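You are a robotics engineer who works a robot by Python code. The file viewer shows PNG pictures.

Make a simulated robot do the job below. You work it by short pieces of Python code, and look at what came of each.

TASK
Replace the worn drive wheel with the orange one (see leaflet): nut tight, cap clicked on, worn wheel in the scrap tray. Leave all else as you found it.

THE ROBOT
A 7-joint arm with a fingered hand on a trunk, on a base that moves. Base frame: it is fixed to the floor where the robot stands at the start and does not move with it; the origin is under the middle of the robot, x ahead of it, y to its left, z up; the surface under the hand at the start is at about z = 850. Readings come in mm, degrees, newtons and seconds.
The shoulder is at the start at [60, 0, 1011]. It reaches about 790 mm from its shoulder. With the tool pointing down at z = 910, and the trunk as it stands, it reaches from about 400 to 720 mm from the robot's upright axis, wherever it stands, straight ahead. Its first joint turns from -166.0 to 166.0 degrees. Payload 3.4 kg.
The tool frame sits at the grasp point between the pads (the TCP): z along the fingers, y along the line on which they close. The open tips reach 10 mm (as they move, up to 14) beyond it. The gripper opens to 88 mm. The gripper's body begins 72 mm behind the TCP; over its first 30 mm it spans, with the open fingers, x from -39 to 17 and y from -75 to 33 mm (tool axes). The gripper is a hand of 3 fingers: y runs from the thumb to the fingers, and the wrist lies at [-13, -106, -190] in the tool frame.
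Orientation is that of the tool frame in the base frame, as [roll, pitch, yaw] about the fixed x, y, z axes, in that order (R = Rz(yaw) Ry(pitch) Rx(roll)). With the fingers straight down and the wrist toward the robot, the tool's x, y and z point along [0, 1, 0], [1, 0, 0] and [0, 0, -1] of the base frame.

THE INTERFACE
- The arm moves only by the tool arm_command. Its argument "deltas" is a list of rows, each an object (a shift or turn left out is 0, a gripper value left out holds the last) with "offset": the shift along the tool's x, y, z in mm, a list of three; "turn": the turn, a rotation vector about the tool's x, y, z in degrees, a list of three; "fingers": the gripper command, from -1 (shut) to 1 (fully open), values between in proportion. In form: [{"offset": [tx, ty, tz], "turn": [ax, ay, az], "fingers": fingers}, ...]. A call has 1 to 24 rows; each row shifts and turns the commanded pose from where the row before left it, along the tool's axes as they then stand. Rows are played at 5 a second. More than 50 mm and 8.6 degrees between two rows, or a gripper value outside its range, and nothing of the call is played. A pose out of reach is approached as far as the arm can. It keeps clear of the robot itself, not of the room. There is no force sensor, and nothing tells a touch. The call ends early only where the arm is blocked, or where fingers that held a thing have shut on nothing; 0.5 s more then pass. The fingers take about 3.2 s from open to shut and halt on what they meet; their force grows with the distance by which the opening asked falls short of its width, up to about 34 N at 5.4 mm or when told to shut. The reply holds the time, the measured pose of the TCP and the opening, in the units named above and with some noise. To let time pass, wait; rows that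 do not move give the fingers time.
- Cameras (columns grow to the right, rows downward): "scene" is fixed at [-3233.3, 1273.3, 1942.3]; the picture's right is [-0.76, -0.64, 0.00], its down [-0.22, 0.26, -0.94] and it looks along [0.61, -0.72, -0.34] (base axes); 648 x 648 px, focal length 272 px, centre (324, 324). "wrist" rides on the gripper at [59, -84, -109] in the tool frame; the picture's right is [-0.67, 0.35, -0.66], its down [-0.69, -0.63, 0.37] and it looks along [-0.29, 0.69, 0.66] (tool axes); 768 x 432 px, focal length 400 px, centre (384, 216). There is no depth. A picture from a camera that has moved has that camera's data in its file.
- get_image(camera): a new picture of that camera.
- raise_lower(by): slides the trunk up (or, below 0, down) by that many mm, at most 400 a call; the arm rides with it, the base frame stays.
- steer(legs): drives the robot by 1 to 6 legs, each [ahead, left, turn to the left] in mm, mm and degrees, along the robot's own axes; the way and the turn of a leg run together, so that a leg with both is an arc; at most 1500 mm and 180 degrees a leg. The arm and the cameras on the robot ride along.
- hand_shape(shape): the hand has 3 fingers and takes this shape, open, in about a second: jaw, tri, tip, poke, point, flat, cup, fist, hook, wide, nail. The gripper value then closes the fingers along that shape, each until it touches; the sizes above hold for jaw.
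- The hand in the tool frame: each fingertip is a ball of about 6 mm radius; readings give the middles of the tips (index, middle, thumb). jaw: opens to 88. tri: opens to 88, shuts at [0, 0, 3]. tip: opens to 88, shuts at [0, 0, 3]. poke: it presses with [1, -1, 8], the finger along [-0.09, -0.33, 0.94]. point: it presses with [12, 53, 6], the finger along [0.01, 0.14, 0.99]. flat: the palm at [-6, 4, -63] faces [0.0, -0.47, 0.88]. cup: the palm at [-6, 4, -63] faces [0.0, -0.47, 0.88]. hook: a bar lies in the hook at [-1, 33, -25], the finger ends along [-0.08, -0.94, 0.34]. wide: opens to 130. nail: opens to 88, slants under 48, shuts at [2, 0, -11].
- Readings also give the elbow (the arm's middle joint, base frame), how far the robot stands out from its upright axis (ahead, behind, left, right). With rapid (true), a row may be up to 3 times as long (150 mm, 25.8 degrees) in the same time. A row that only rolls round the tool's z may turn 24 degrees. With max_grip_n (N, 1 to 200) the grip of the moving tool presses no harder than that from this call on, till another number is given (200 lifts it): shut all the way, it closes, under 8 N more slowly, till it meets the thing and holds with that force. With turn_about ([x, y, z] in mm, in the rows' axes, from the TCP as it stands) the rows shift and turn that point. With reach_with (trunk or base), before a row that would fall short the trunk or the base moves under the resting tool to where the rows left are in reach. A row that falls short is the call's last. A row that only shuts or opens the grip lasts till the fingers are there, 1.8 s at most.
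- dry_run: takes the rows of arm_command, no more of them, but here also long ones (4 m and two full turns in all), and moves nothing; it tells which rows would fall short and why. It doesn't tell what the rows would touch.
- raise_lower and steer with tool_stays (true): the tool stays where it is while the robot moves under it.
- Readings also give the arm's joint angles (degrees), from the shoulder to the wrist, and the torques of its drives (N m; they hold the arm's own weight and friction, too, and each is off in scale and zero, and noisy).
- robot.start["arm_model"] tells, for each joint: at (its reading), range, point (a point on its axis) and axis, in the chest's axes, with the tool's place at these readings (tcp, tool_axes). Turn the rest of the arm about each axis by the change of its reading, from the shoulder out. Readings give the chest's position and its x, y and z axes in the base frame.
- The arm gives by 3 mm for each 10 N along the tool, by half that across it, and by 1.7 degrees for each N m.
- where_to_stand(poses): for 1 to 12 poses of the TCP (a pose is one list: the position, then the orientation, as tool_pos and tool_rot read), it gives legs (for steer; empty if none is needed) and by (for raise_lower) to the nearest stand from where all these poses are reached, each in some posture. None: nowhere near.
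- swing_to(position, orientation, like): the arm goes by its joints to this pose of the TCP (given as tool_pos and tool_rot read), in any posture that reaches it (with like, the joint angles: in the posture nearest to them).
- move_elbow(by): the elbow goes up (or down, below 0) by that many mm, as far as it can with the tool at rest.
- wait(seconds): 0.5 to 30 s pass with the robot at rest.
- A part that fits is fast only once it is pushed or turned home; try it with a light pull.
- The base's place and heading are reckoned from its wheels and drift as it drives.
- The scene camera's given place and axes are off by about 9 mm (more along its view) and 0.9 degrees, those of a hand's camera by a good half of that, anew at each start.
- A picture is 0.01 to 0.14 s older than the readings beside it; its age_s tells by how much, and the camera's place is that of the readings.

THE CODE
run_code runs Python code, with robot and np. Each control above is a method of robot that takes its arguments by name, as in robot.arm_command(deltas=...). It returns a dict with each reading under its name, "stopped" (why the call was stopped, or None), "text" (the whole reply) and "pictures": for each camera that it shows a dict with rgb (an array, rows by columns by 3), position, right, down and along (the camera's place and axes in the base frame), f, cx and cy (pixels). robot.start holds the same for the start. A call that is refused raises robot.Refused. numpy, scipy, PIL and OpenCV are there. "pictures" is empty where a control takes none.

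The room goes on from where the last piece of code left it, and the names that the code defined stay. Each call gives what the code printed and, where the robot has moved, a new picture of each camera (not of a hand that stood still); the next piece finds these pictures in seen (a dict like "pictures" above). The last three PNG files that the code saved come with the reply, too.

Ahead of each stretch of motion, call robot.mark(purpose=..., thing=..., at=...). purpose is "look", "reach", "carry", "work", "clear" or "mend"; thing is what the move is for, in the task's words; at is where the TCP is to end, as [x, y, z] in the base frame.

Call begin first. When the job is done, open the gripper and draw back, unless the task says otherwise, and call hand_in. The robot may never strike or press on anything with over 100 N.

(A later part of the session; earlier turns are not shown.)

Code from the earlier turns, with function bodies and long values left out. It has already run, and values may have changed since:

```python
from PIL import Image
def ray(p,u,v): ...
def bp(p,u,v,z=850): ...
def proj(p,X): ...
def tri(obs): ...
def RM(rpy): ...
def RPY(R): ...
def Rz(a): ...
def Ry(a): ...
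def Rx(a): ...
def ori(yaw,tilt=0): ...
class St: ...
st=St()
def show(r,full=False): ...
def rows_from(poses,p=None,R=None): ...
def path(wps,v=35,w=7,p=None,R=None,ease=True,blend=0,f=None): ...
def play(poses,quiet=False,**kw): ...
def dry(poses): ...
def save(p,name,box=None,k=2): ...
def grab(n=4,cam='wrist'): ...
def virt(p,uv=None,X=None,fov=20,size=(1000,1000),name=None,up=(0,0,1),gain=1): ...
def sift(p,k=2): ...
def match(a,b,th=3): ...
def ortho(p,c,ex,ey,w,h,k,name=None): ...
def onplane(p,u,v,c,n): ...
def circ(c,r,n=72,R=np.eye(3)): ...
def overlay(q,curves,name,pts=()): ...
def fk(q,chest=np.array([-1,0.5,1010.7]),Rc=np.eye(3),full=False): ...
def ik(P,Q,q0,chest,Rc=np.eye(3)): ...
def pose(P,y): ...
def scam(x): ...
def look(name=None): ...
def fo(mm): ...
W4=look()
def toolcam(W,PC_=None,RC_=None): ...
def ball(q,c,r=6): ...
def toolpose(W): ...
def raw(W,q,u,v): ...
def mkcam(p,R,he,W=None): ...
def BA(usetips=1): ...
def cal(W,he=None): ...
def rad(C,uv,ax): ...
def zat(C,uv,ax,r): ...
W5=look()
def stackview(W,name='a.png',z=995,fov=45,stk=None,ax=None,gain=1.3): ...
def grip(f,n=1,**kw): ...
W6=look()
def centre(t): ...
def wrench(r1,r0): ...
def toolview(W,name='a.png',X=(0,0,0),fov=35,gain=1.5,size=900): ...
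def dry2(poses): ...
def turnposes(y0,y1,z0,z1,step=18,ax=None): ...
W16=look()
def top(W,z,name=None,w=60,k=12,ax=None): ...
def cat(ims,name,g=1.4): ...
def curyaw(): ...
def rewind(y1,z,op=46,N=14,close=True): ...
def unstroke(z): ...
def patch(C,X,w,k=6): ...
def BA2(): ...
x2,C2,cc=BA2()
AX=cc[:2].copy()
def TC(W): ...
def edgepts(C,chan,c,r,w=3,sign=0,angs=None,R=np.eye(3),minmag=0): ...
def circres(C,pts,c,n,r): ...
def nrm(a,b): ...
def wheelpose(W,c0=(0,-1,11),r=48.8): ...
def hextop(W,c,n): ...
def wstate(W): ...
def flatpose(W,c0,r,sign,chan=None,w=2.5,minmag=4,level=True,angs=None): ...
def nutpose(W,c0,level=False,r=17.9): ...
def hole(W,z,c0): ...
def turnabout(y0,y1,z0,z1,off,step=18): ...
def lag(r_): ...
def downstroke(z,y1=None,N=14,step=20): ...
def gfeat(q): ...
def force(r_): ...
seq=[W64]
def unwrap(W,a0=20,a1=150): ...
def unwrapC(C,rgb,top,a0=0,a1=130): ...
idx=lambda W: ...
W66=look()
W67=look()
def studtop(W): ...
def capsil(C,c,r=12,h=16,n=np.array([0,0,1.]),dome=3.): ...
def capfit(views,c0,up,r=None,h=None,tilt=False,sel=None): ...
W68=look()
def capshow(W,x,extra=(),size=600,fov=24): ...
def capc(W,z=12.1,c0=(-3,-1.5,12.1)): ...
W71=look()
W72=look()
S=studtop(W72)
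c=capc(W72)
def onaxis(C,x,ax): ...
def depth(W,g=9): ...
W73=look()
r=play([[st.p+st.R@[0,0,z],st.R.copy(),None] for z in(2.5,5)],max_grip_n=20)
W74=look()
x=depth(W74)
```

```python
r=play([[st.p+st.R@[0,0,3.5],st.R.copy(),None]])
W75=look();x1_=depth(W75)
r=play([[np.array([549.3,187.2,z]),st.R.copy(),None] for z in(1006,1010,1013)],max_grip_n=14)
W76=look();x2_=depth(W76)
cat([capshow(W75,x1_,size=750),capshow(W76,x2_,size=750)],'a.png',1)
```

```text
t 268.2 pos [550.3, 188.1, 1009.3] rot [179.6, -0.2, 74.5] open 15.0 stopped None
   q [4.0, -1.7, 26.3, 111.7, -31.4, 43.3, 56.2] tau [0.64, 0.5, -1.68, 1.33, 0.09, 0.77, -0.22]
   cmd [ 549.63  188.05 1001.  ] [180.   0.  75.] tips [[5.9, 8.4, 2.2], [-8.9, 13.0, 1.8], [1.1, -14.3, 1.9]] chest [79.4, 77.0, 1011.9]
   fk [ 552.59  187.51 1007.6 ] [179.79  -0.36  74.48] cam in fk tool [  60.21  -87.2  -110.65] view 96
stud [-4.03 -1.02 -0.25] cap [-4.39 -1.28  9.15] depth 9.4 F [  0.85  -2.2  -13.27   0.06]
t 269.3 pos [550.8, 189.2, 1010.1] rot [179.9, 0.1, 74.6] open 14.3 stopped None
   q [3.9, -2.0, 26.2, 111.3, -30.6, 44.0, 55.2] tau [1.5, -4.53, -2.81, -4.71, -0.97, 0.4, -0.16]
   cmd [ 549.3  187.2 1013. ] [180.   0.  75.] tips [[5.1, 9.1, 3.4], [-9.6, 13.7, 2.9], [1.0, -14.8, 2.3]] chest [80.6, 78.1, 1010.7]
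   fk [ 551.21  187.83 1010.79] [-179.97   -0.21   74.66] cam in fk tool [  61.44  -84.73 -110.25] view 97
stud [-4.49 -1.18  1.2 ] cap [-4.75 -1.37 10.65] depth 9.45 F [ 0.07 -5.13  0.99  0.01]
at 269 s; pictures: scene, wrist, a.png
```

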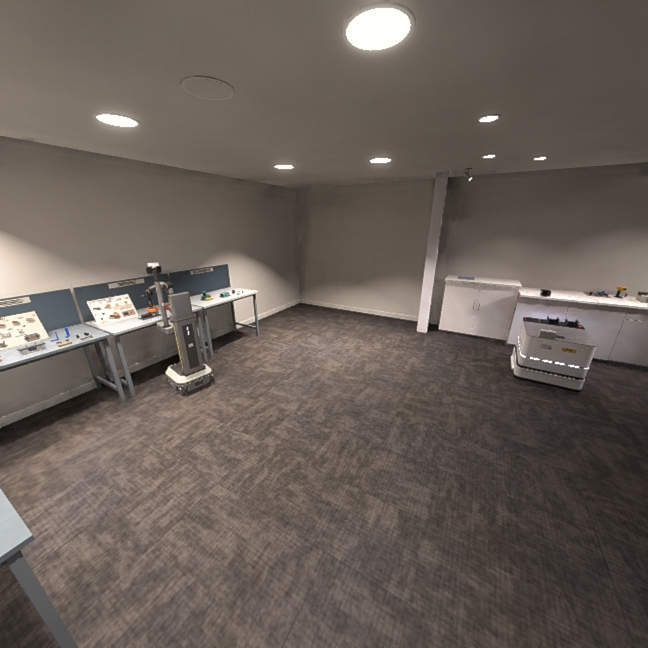

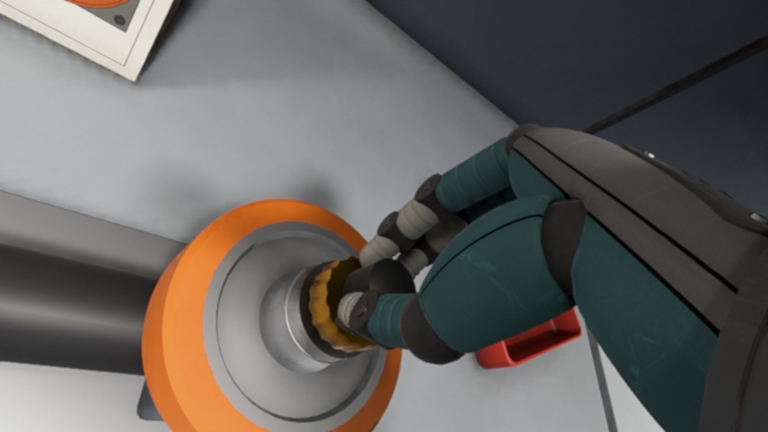

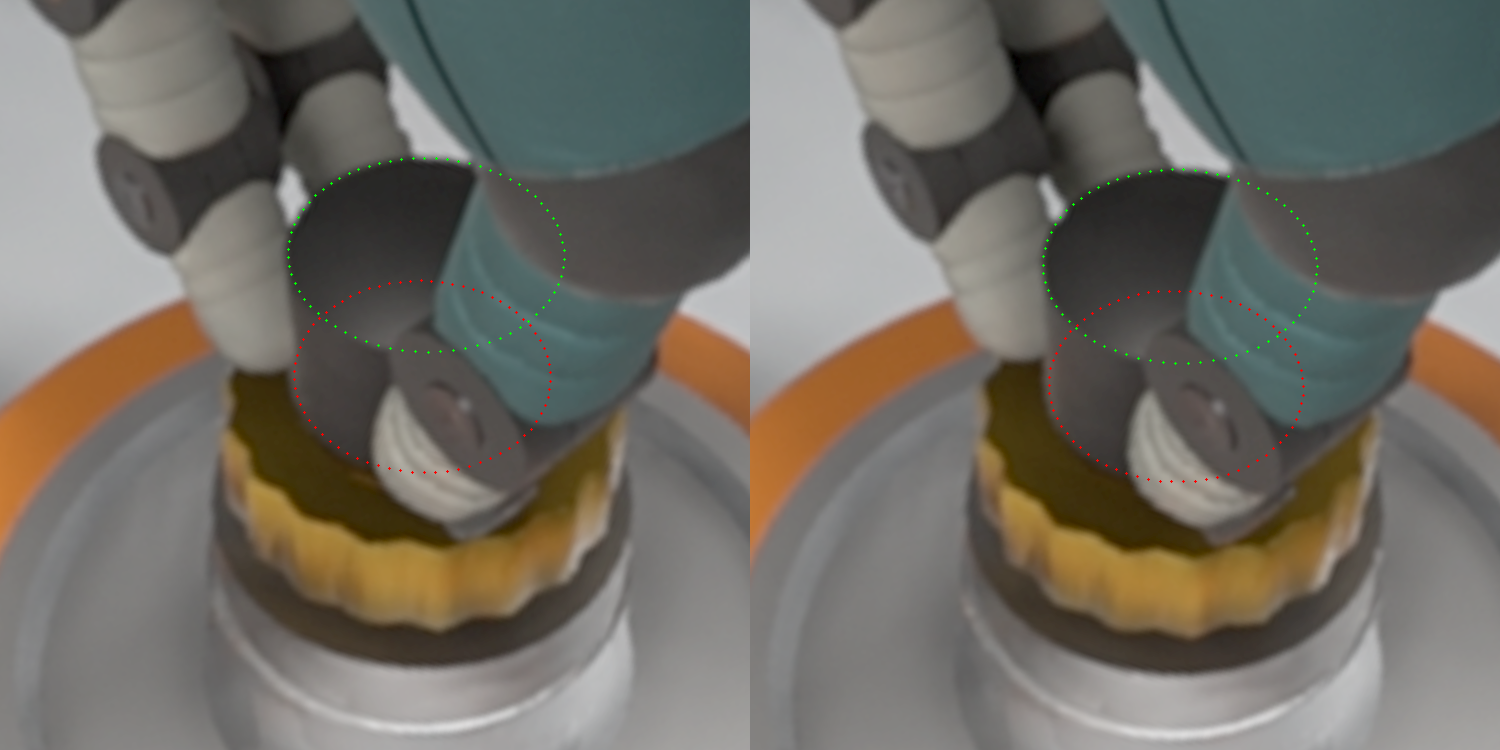

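```python
r=play([[np.array([549.5,189.3,1014.3]),st.R.copy(),None]])
W77=look();x2_=depth(W77)
```

```text
t 269.8 pos [551.1, 189.5, 1010.3] rot [180.0, 0.1, 74.5] open 14.8 stopped None
   q [3.9, -1.8, 26.3, 111.0, -30.8, 44.3, 55.4] tau [0.18, -4.78, -1.17, -6.58, -0.81, -0.1, -0.03]
   cmd [ 549.5  189.3 1014.3] [180.   0.  75.] tips [[5.1, 9.1, 3.4], [-9.6, 13.7, 2.9], [1.0, -14.8, 2.3]] chest [80.6, 77.7, 1010.8]
   fk [ 551.83  187.98 1011.3 ] [-179.96   -0.12   74.52] cam in fk tool [  61.58  -84.75 -110.01] view 98
stud [-4.85 -1.39  1.45] cap [-4.64 -1.24 10.45] depth 9.0 F [ 0.31 -2.45  3.17 -0.02]
at 270 s; pictures: scene, wrist
```

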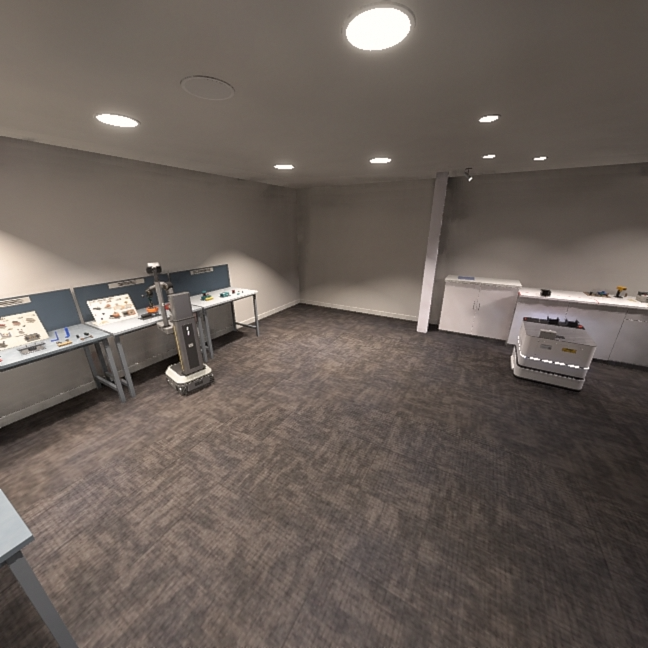

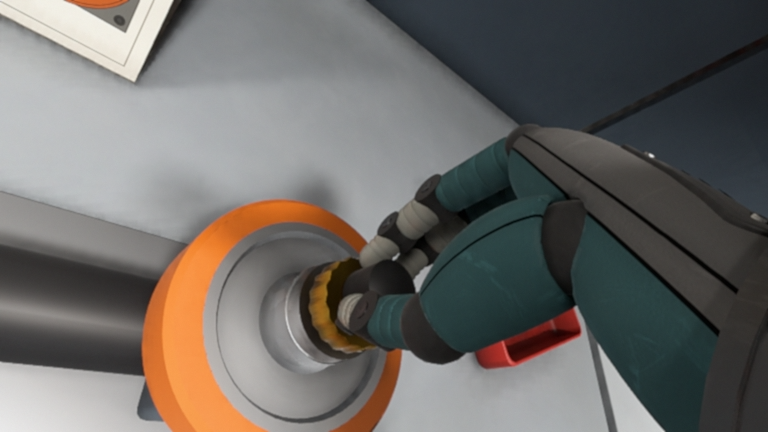

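```python
r=play([[np.array([549.8,189.3,z]),st.R.copy(),None] for z in(1009,1005,1003,1003,1008)],max_grip_n=18)
robot.mark(purpose='clear',thing='cap',at=[490,165,1100])
r=grip(fo(50))
W78=look();x=depth(W78)
cat([toolview(W5,None,size=750,fov=24,X=(0,0,8))['rgb'],capshow(W78,x,size=750)],'a.png',1)
Image.fromarray((255*(np.concatenate([unwrap(W,60,190) for W in (W66,W67,W78)],0)/255.)**(1/1.5)).astype(np.uint8)).save('b.png')
```

```text
t 271.2 pos [552.7, 191.5, 1009.1] rot [179.8, -0.2, 74.5] open 14.8 stopped None
   q [3.7, -1.4, 26.4, 111.1, -31.4, 43.9, 56.2] tau [1.5, -3.03, -2.88, -3.73, -0.59, 0.32, -0.2]
   cmd [ 549.8  189.3 1008. ] [180.   0.  75.] tips [[5.1, 7.6, 1.5], [-7.6, 13.4, 2.7], [0.1, -14.0, 1.9]] chest [79.4, 78.0, 1011.1]
t 272.5 pos [551.7, 188.5, 1007.2] rot [-179.9, -0.1, 74.4] open 48.5 stopped None
   q [3.8, -1.3, 26.2, 111.3, -31.4, 43.7, 56.1] tau [-0.48, -3.84, -0.09, -4.88, -0.23, -0.23, -0.02]
   cmd [ 549.8  189.3 1008. ] [180.   0.  75.] tips [[5.4, 30.9, 2.5], [-8.7, 30.6, 4.1], [0.0, -32.3, 1.2]] chest [79.3, 76.6, 1011.9]
   fk [ 553.04  187.91 1007.06] [-179.91   -0.21   74.46] cam in fk tool [  60.23  -85.45 -110.29] view 99
stud [-4.23 -2.54 -2.11] cap [-4.22 -2.53  8.52] depth 10.63 F [ 0.    0.11 -0.38  0.01]
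at 273 s; pictures: scene, wrist, a.png, b.png
```

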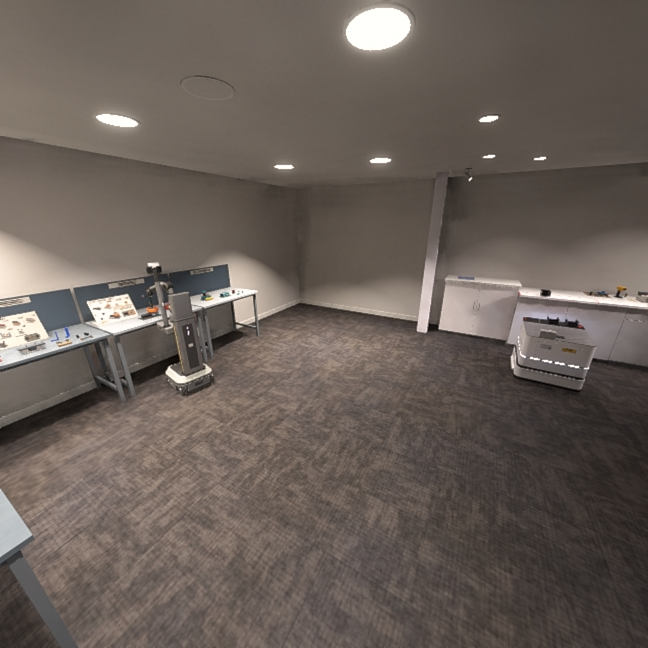

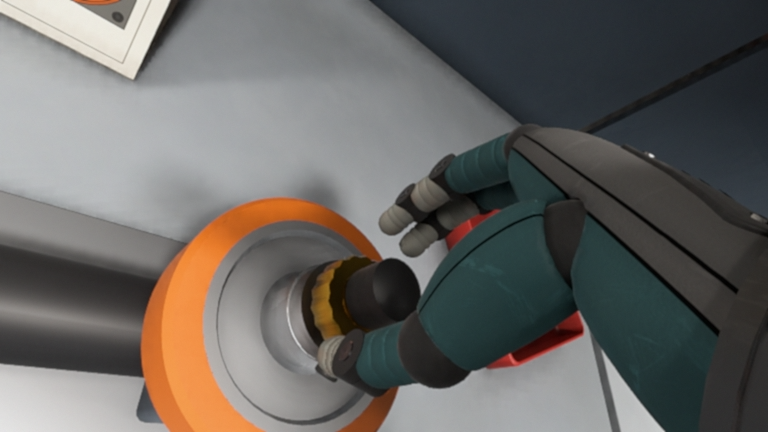

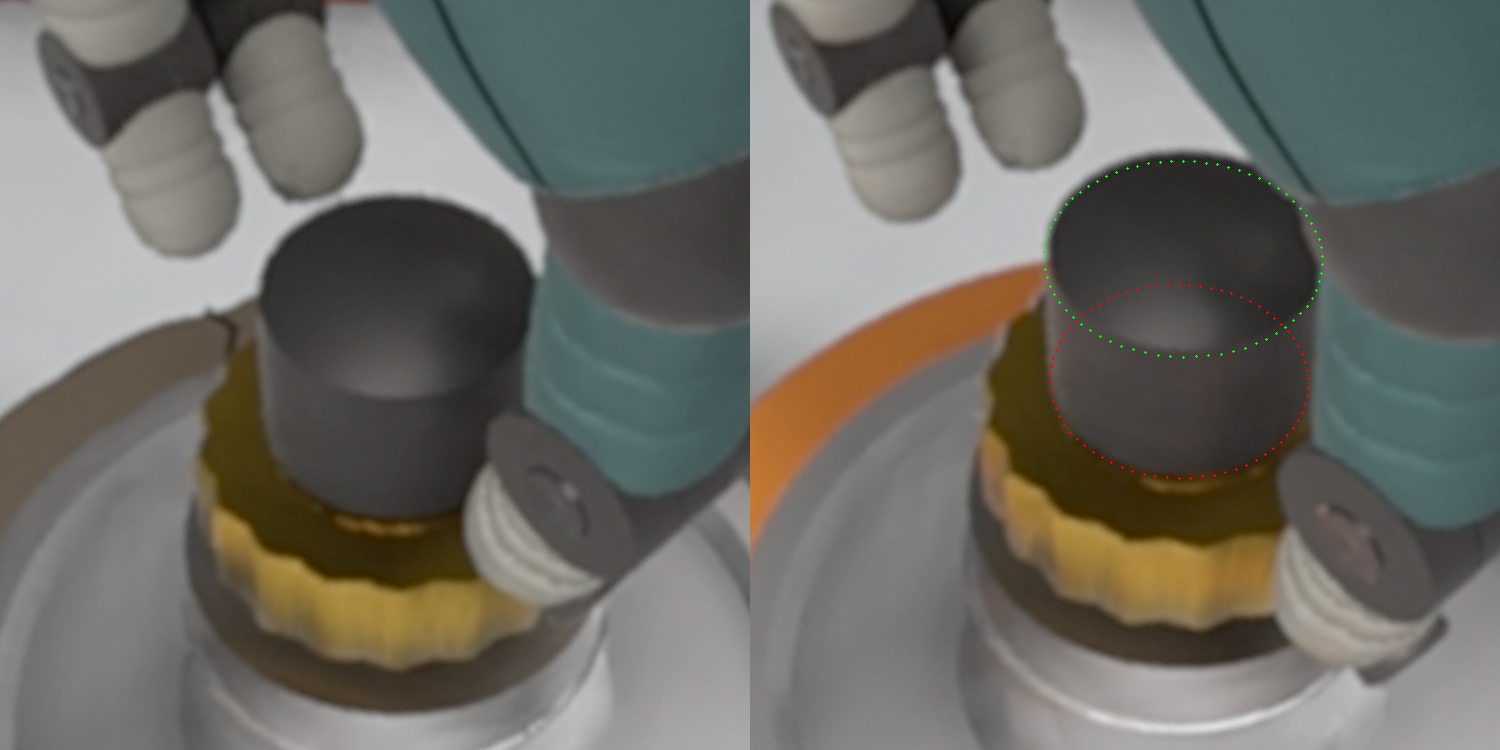

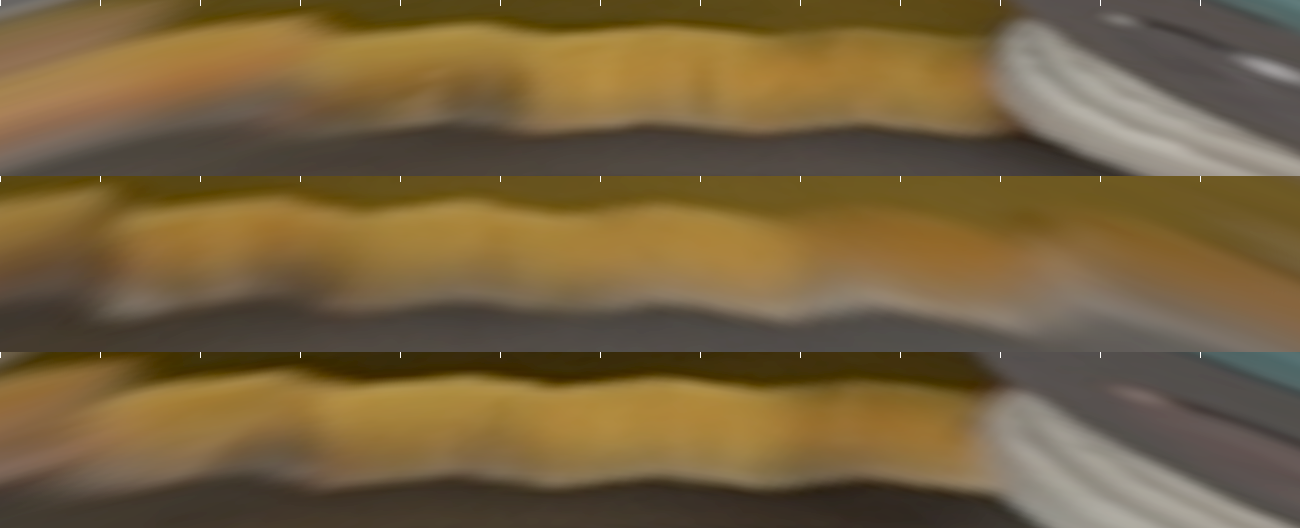

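```python
robot.mark(purpose='clear',thing='cap',at=[480,185,1120])
r=play(path([((549.8,189.3,1055),ori(-15)),((480,185,1120),ori(-15))],v=25,blend=.8,f=1.0),max_grip_n=200)
W79=look();save(W79,'a.png')
cat([ortho(cal(W),(730,-110,892),(0,-1,0),(-1,0,0),400,400,1.25) for W in(W16,seq[1],W68)],'b.png',1)
```

```text
t 274.6 pos [480.7, 183.5, 1120.3] rot [-179.9, -0.1, 74.5] open 82.0 stopped None
   q [1.5, -18.9, 22.2, 106.2, -16.1, 61.8, 41.0] tau [-0.56, -2.27, -0.92, -4.64, -0.19, -0.23, 0.0]
   cmd [ 480.  185. 1120.] [180.   0.  75.] tips [[4.0, 46.0, 3.1], [-9.5, 48.6, 4.1], [-0.9, -49.4, 1.1]] chest [79.0, 76.6, 1011.9]
   fk [ 482.56  182.46 1118.93] [-179.92   -0.19   74.44] cam in fk tool [  59.52  -86.13 -110.34] view 100
at 275 s; pictures: scene, wrist, a.png, b.png
```

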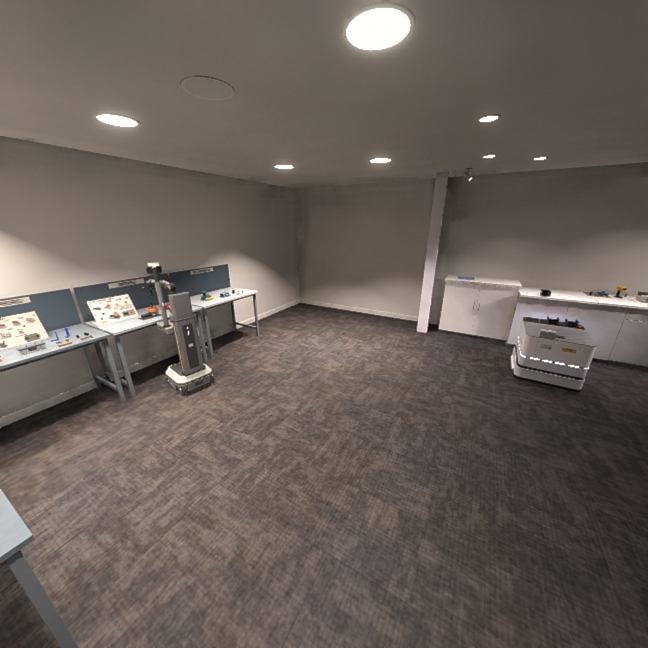

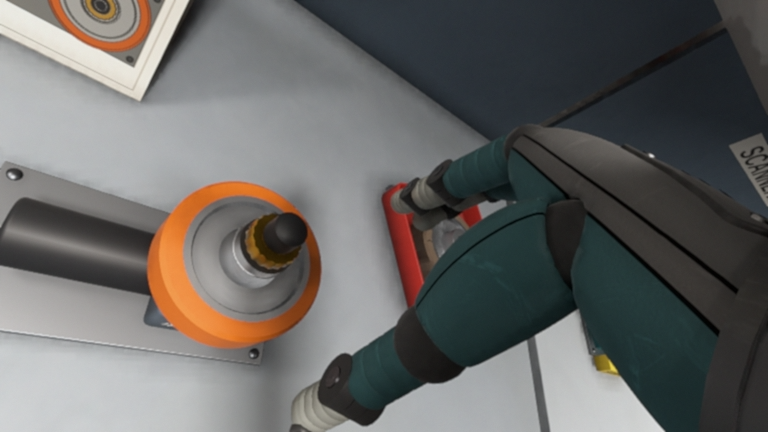

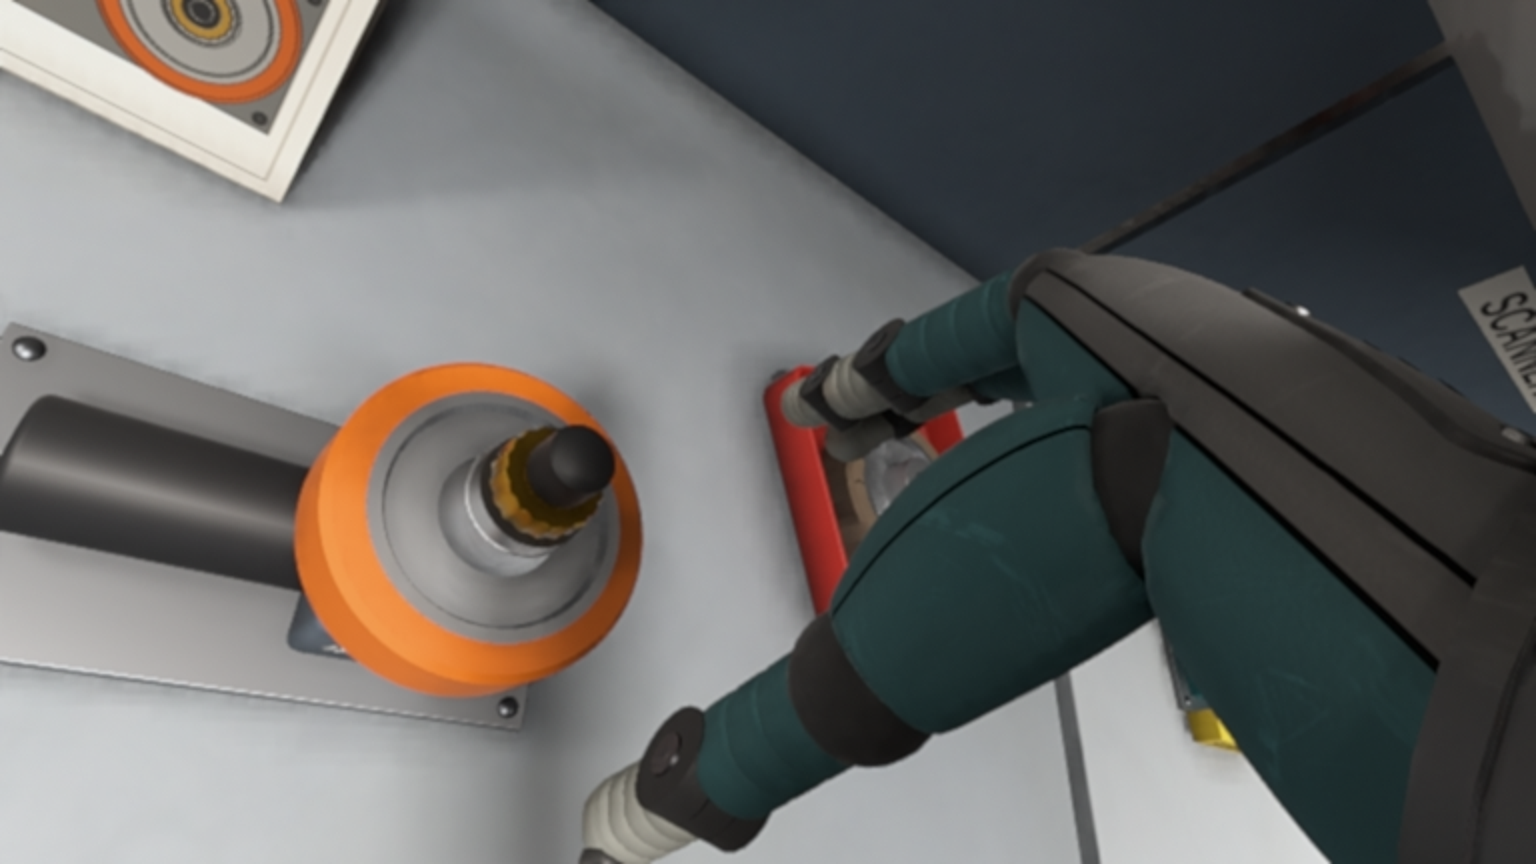

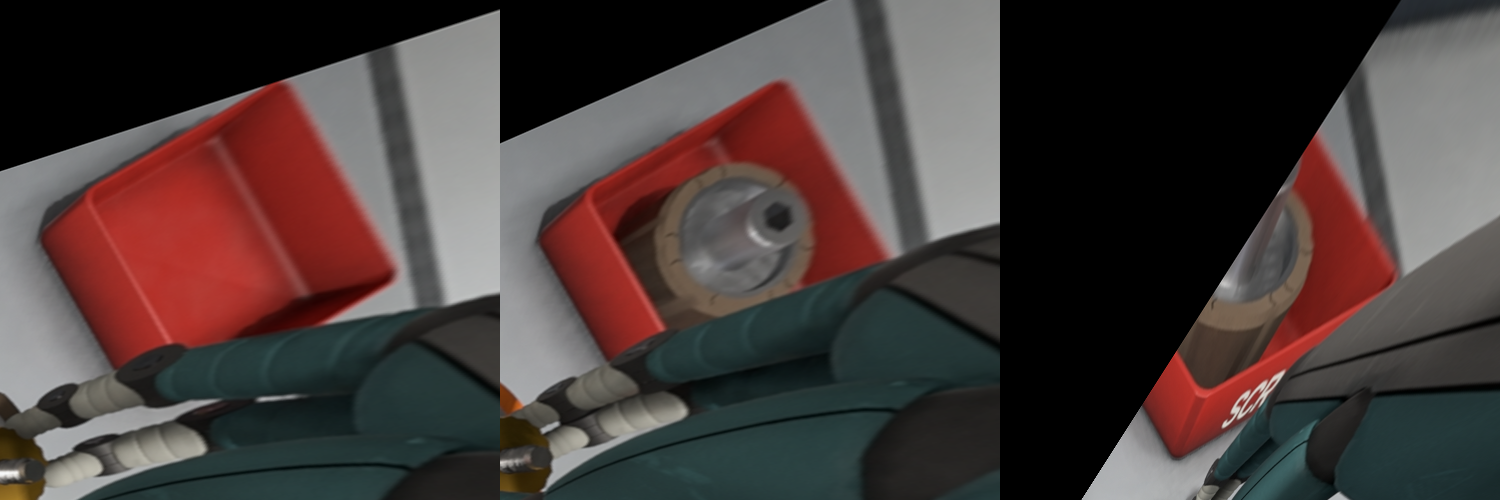

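Request:
hand_in()

```text
Handed in.
```

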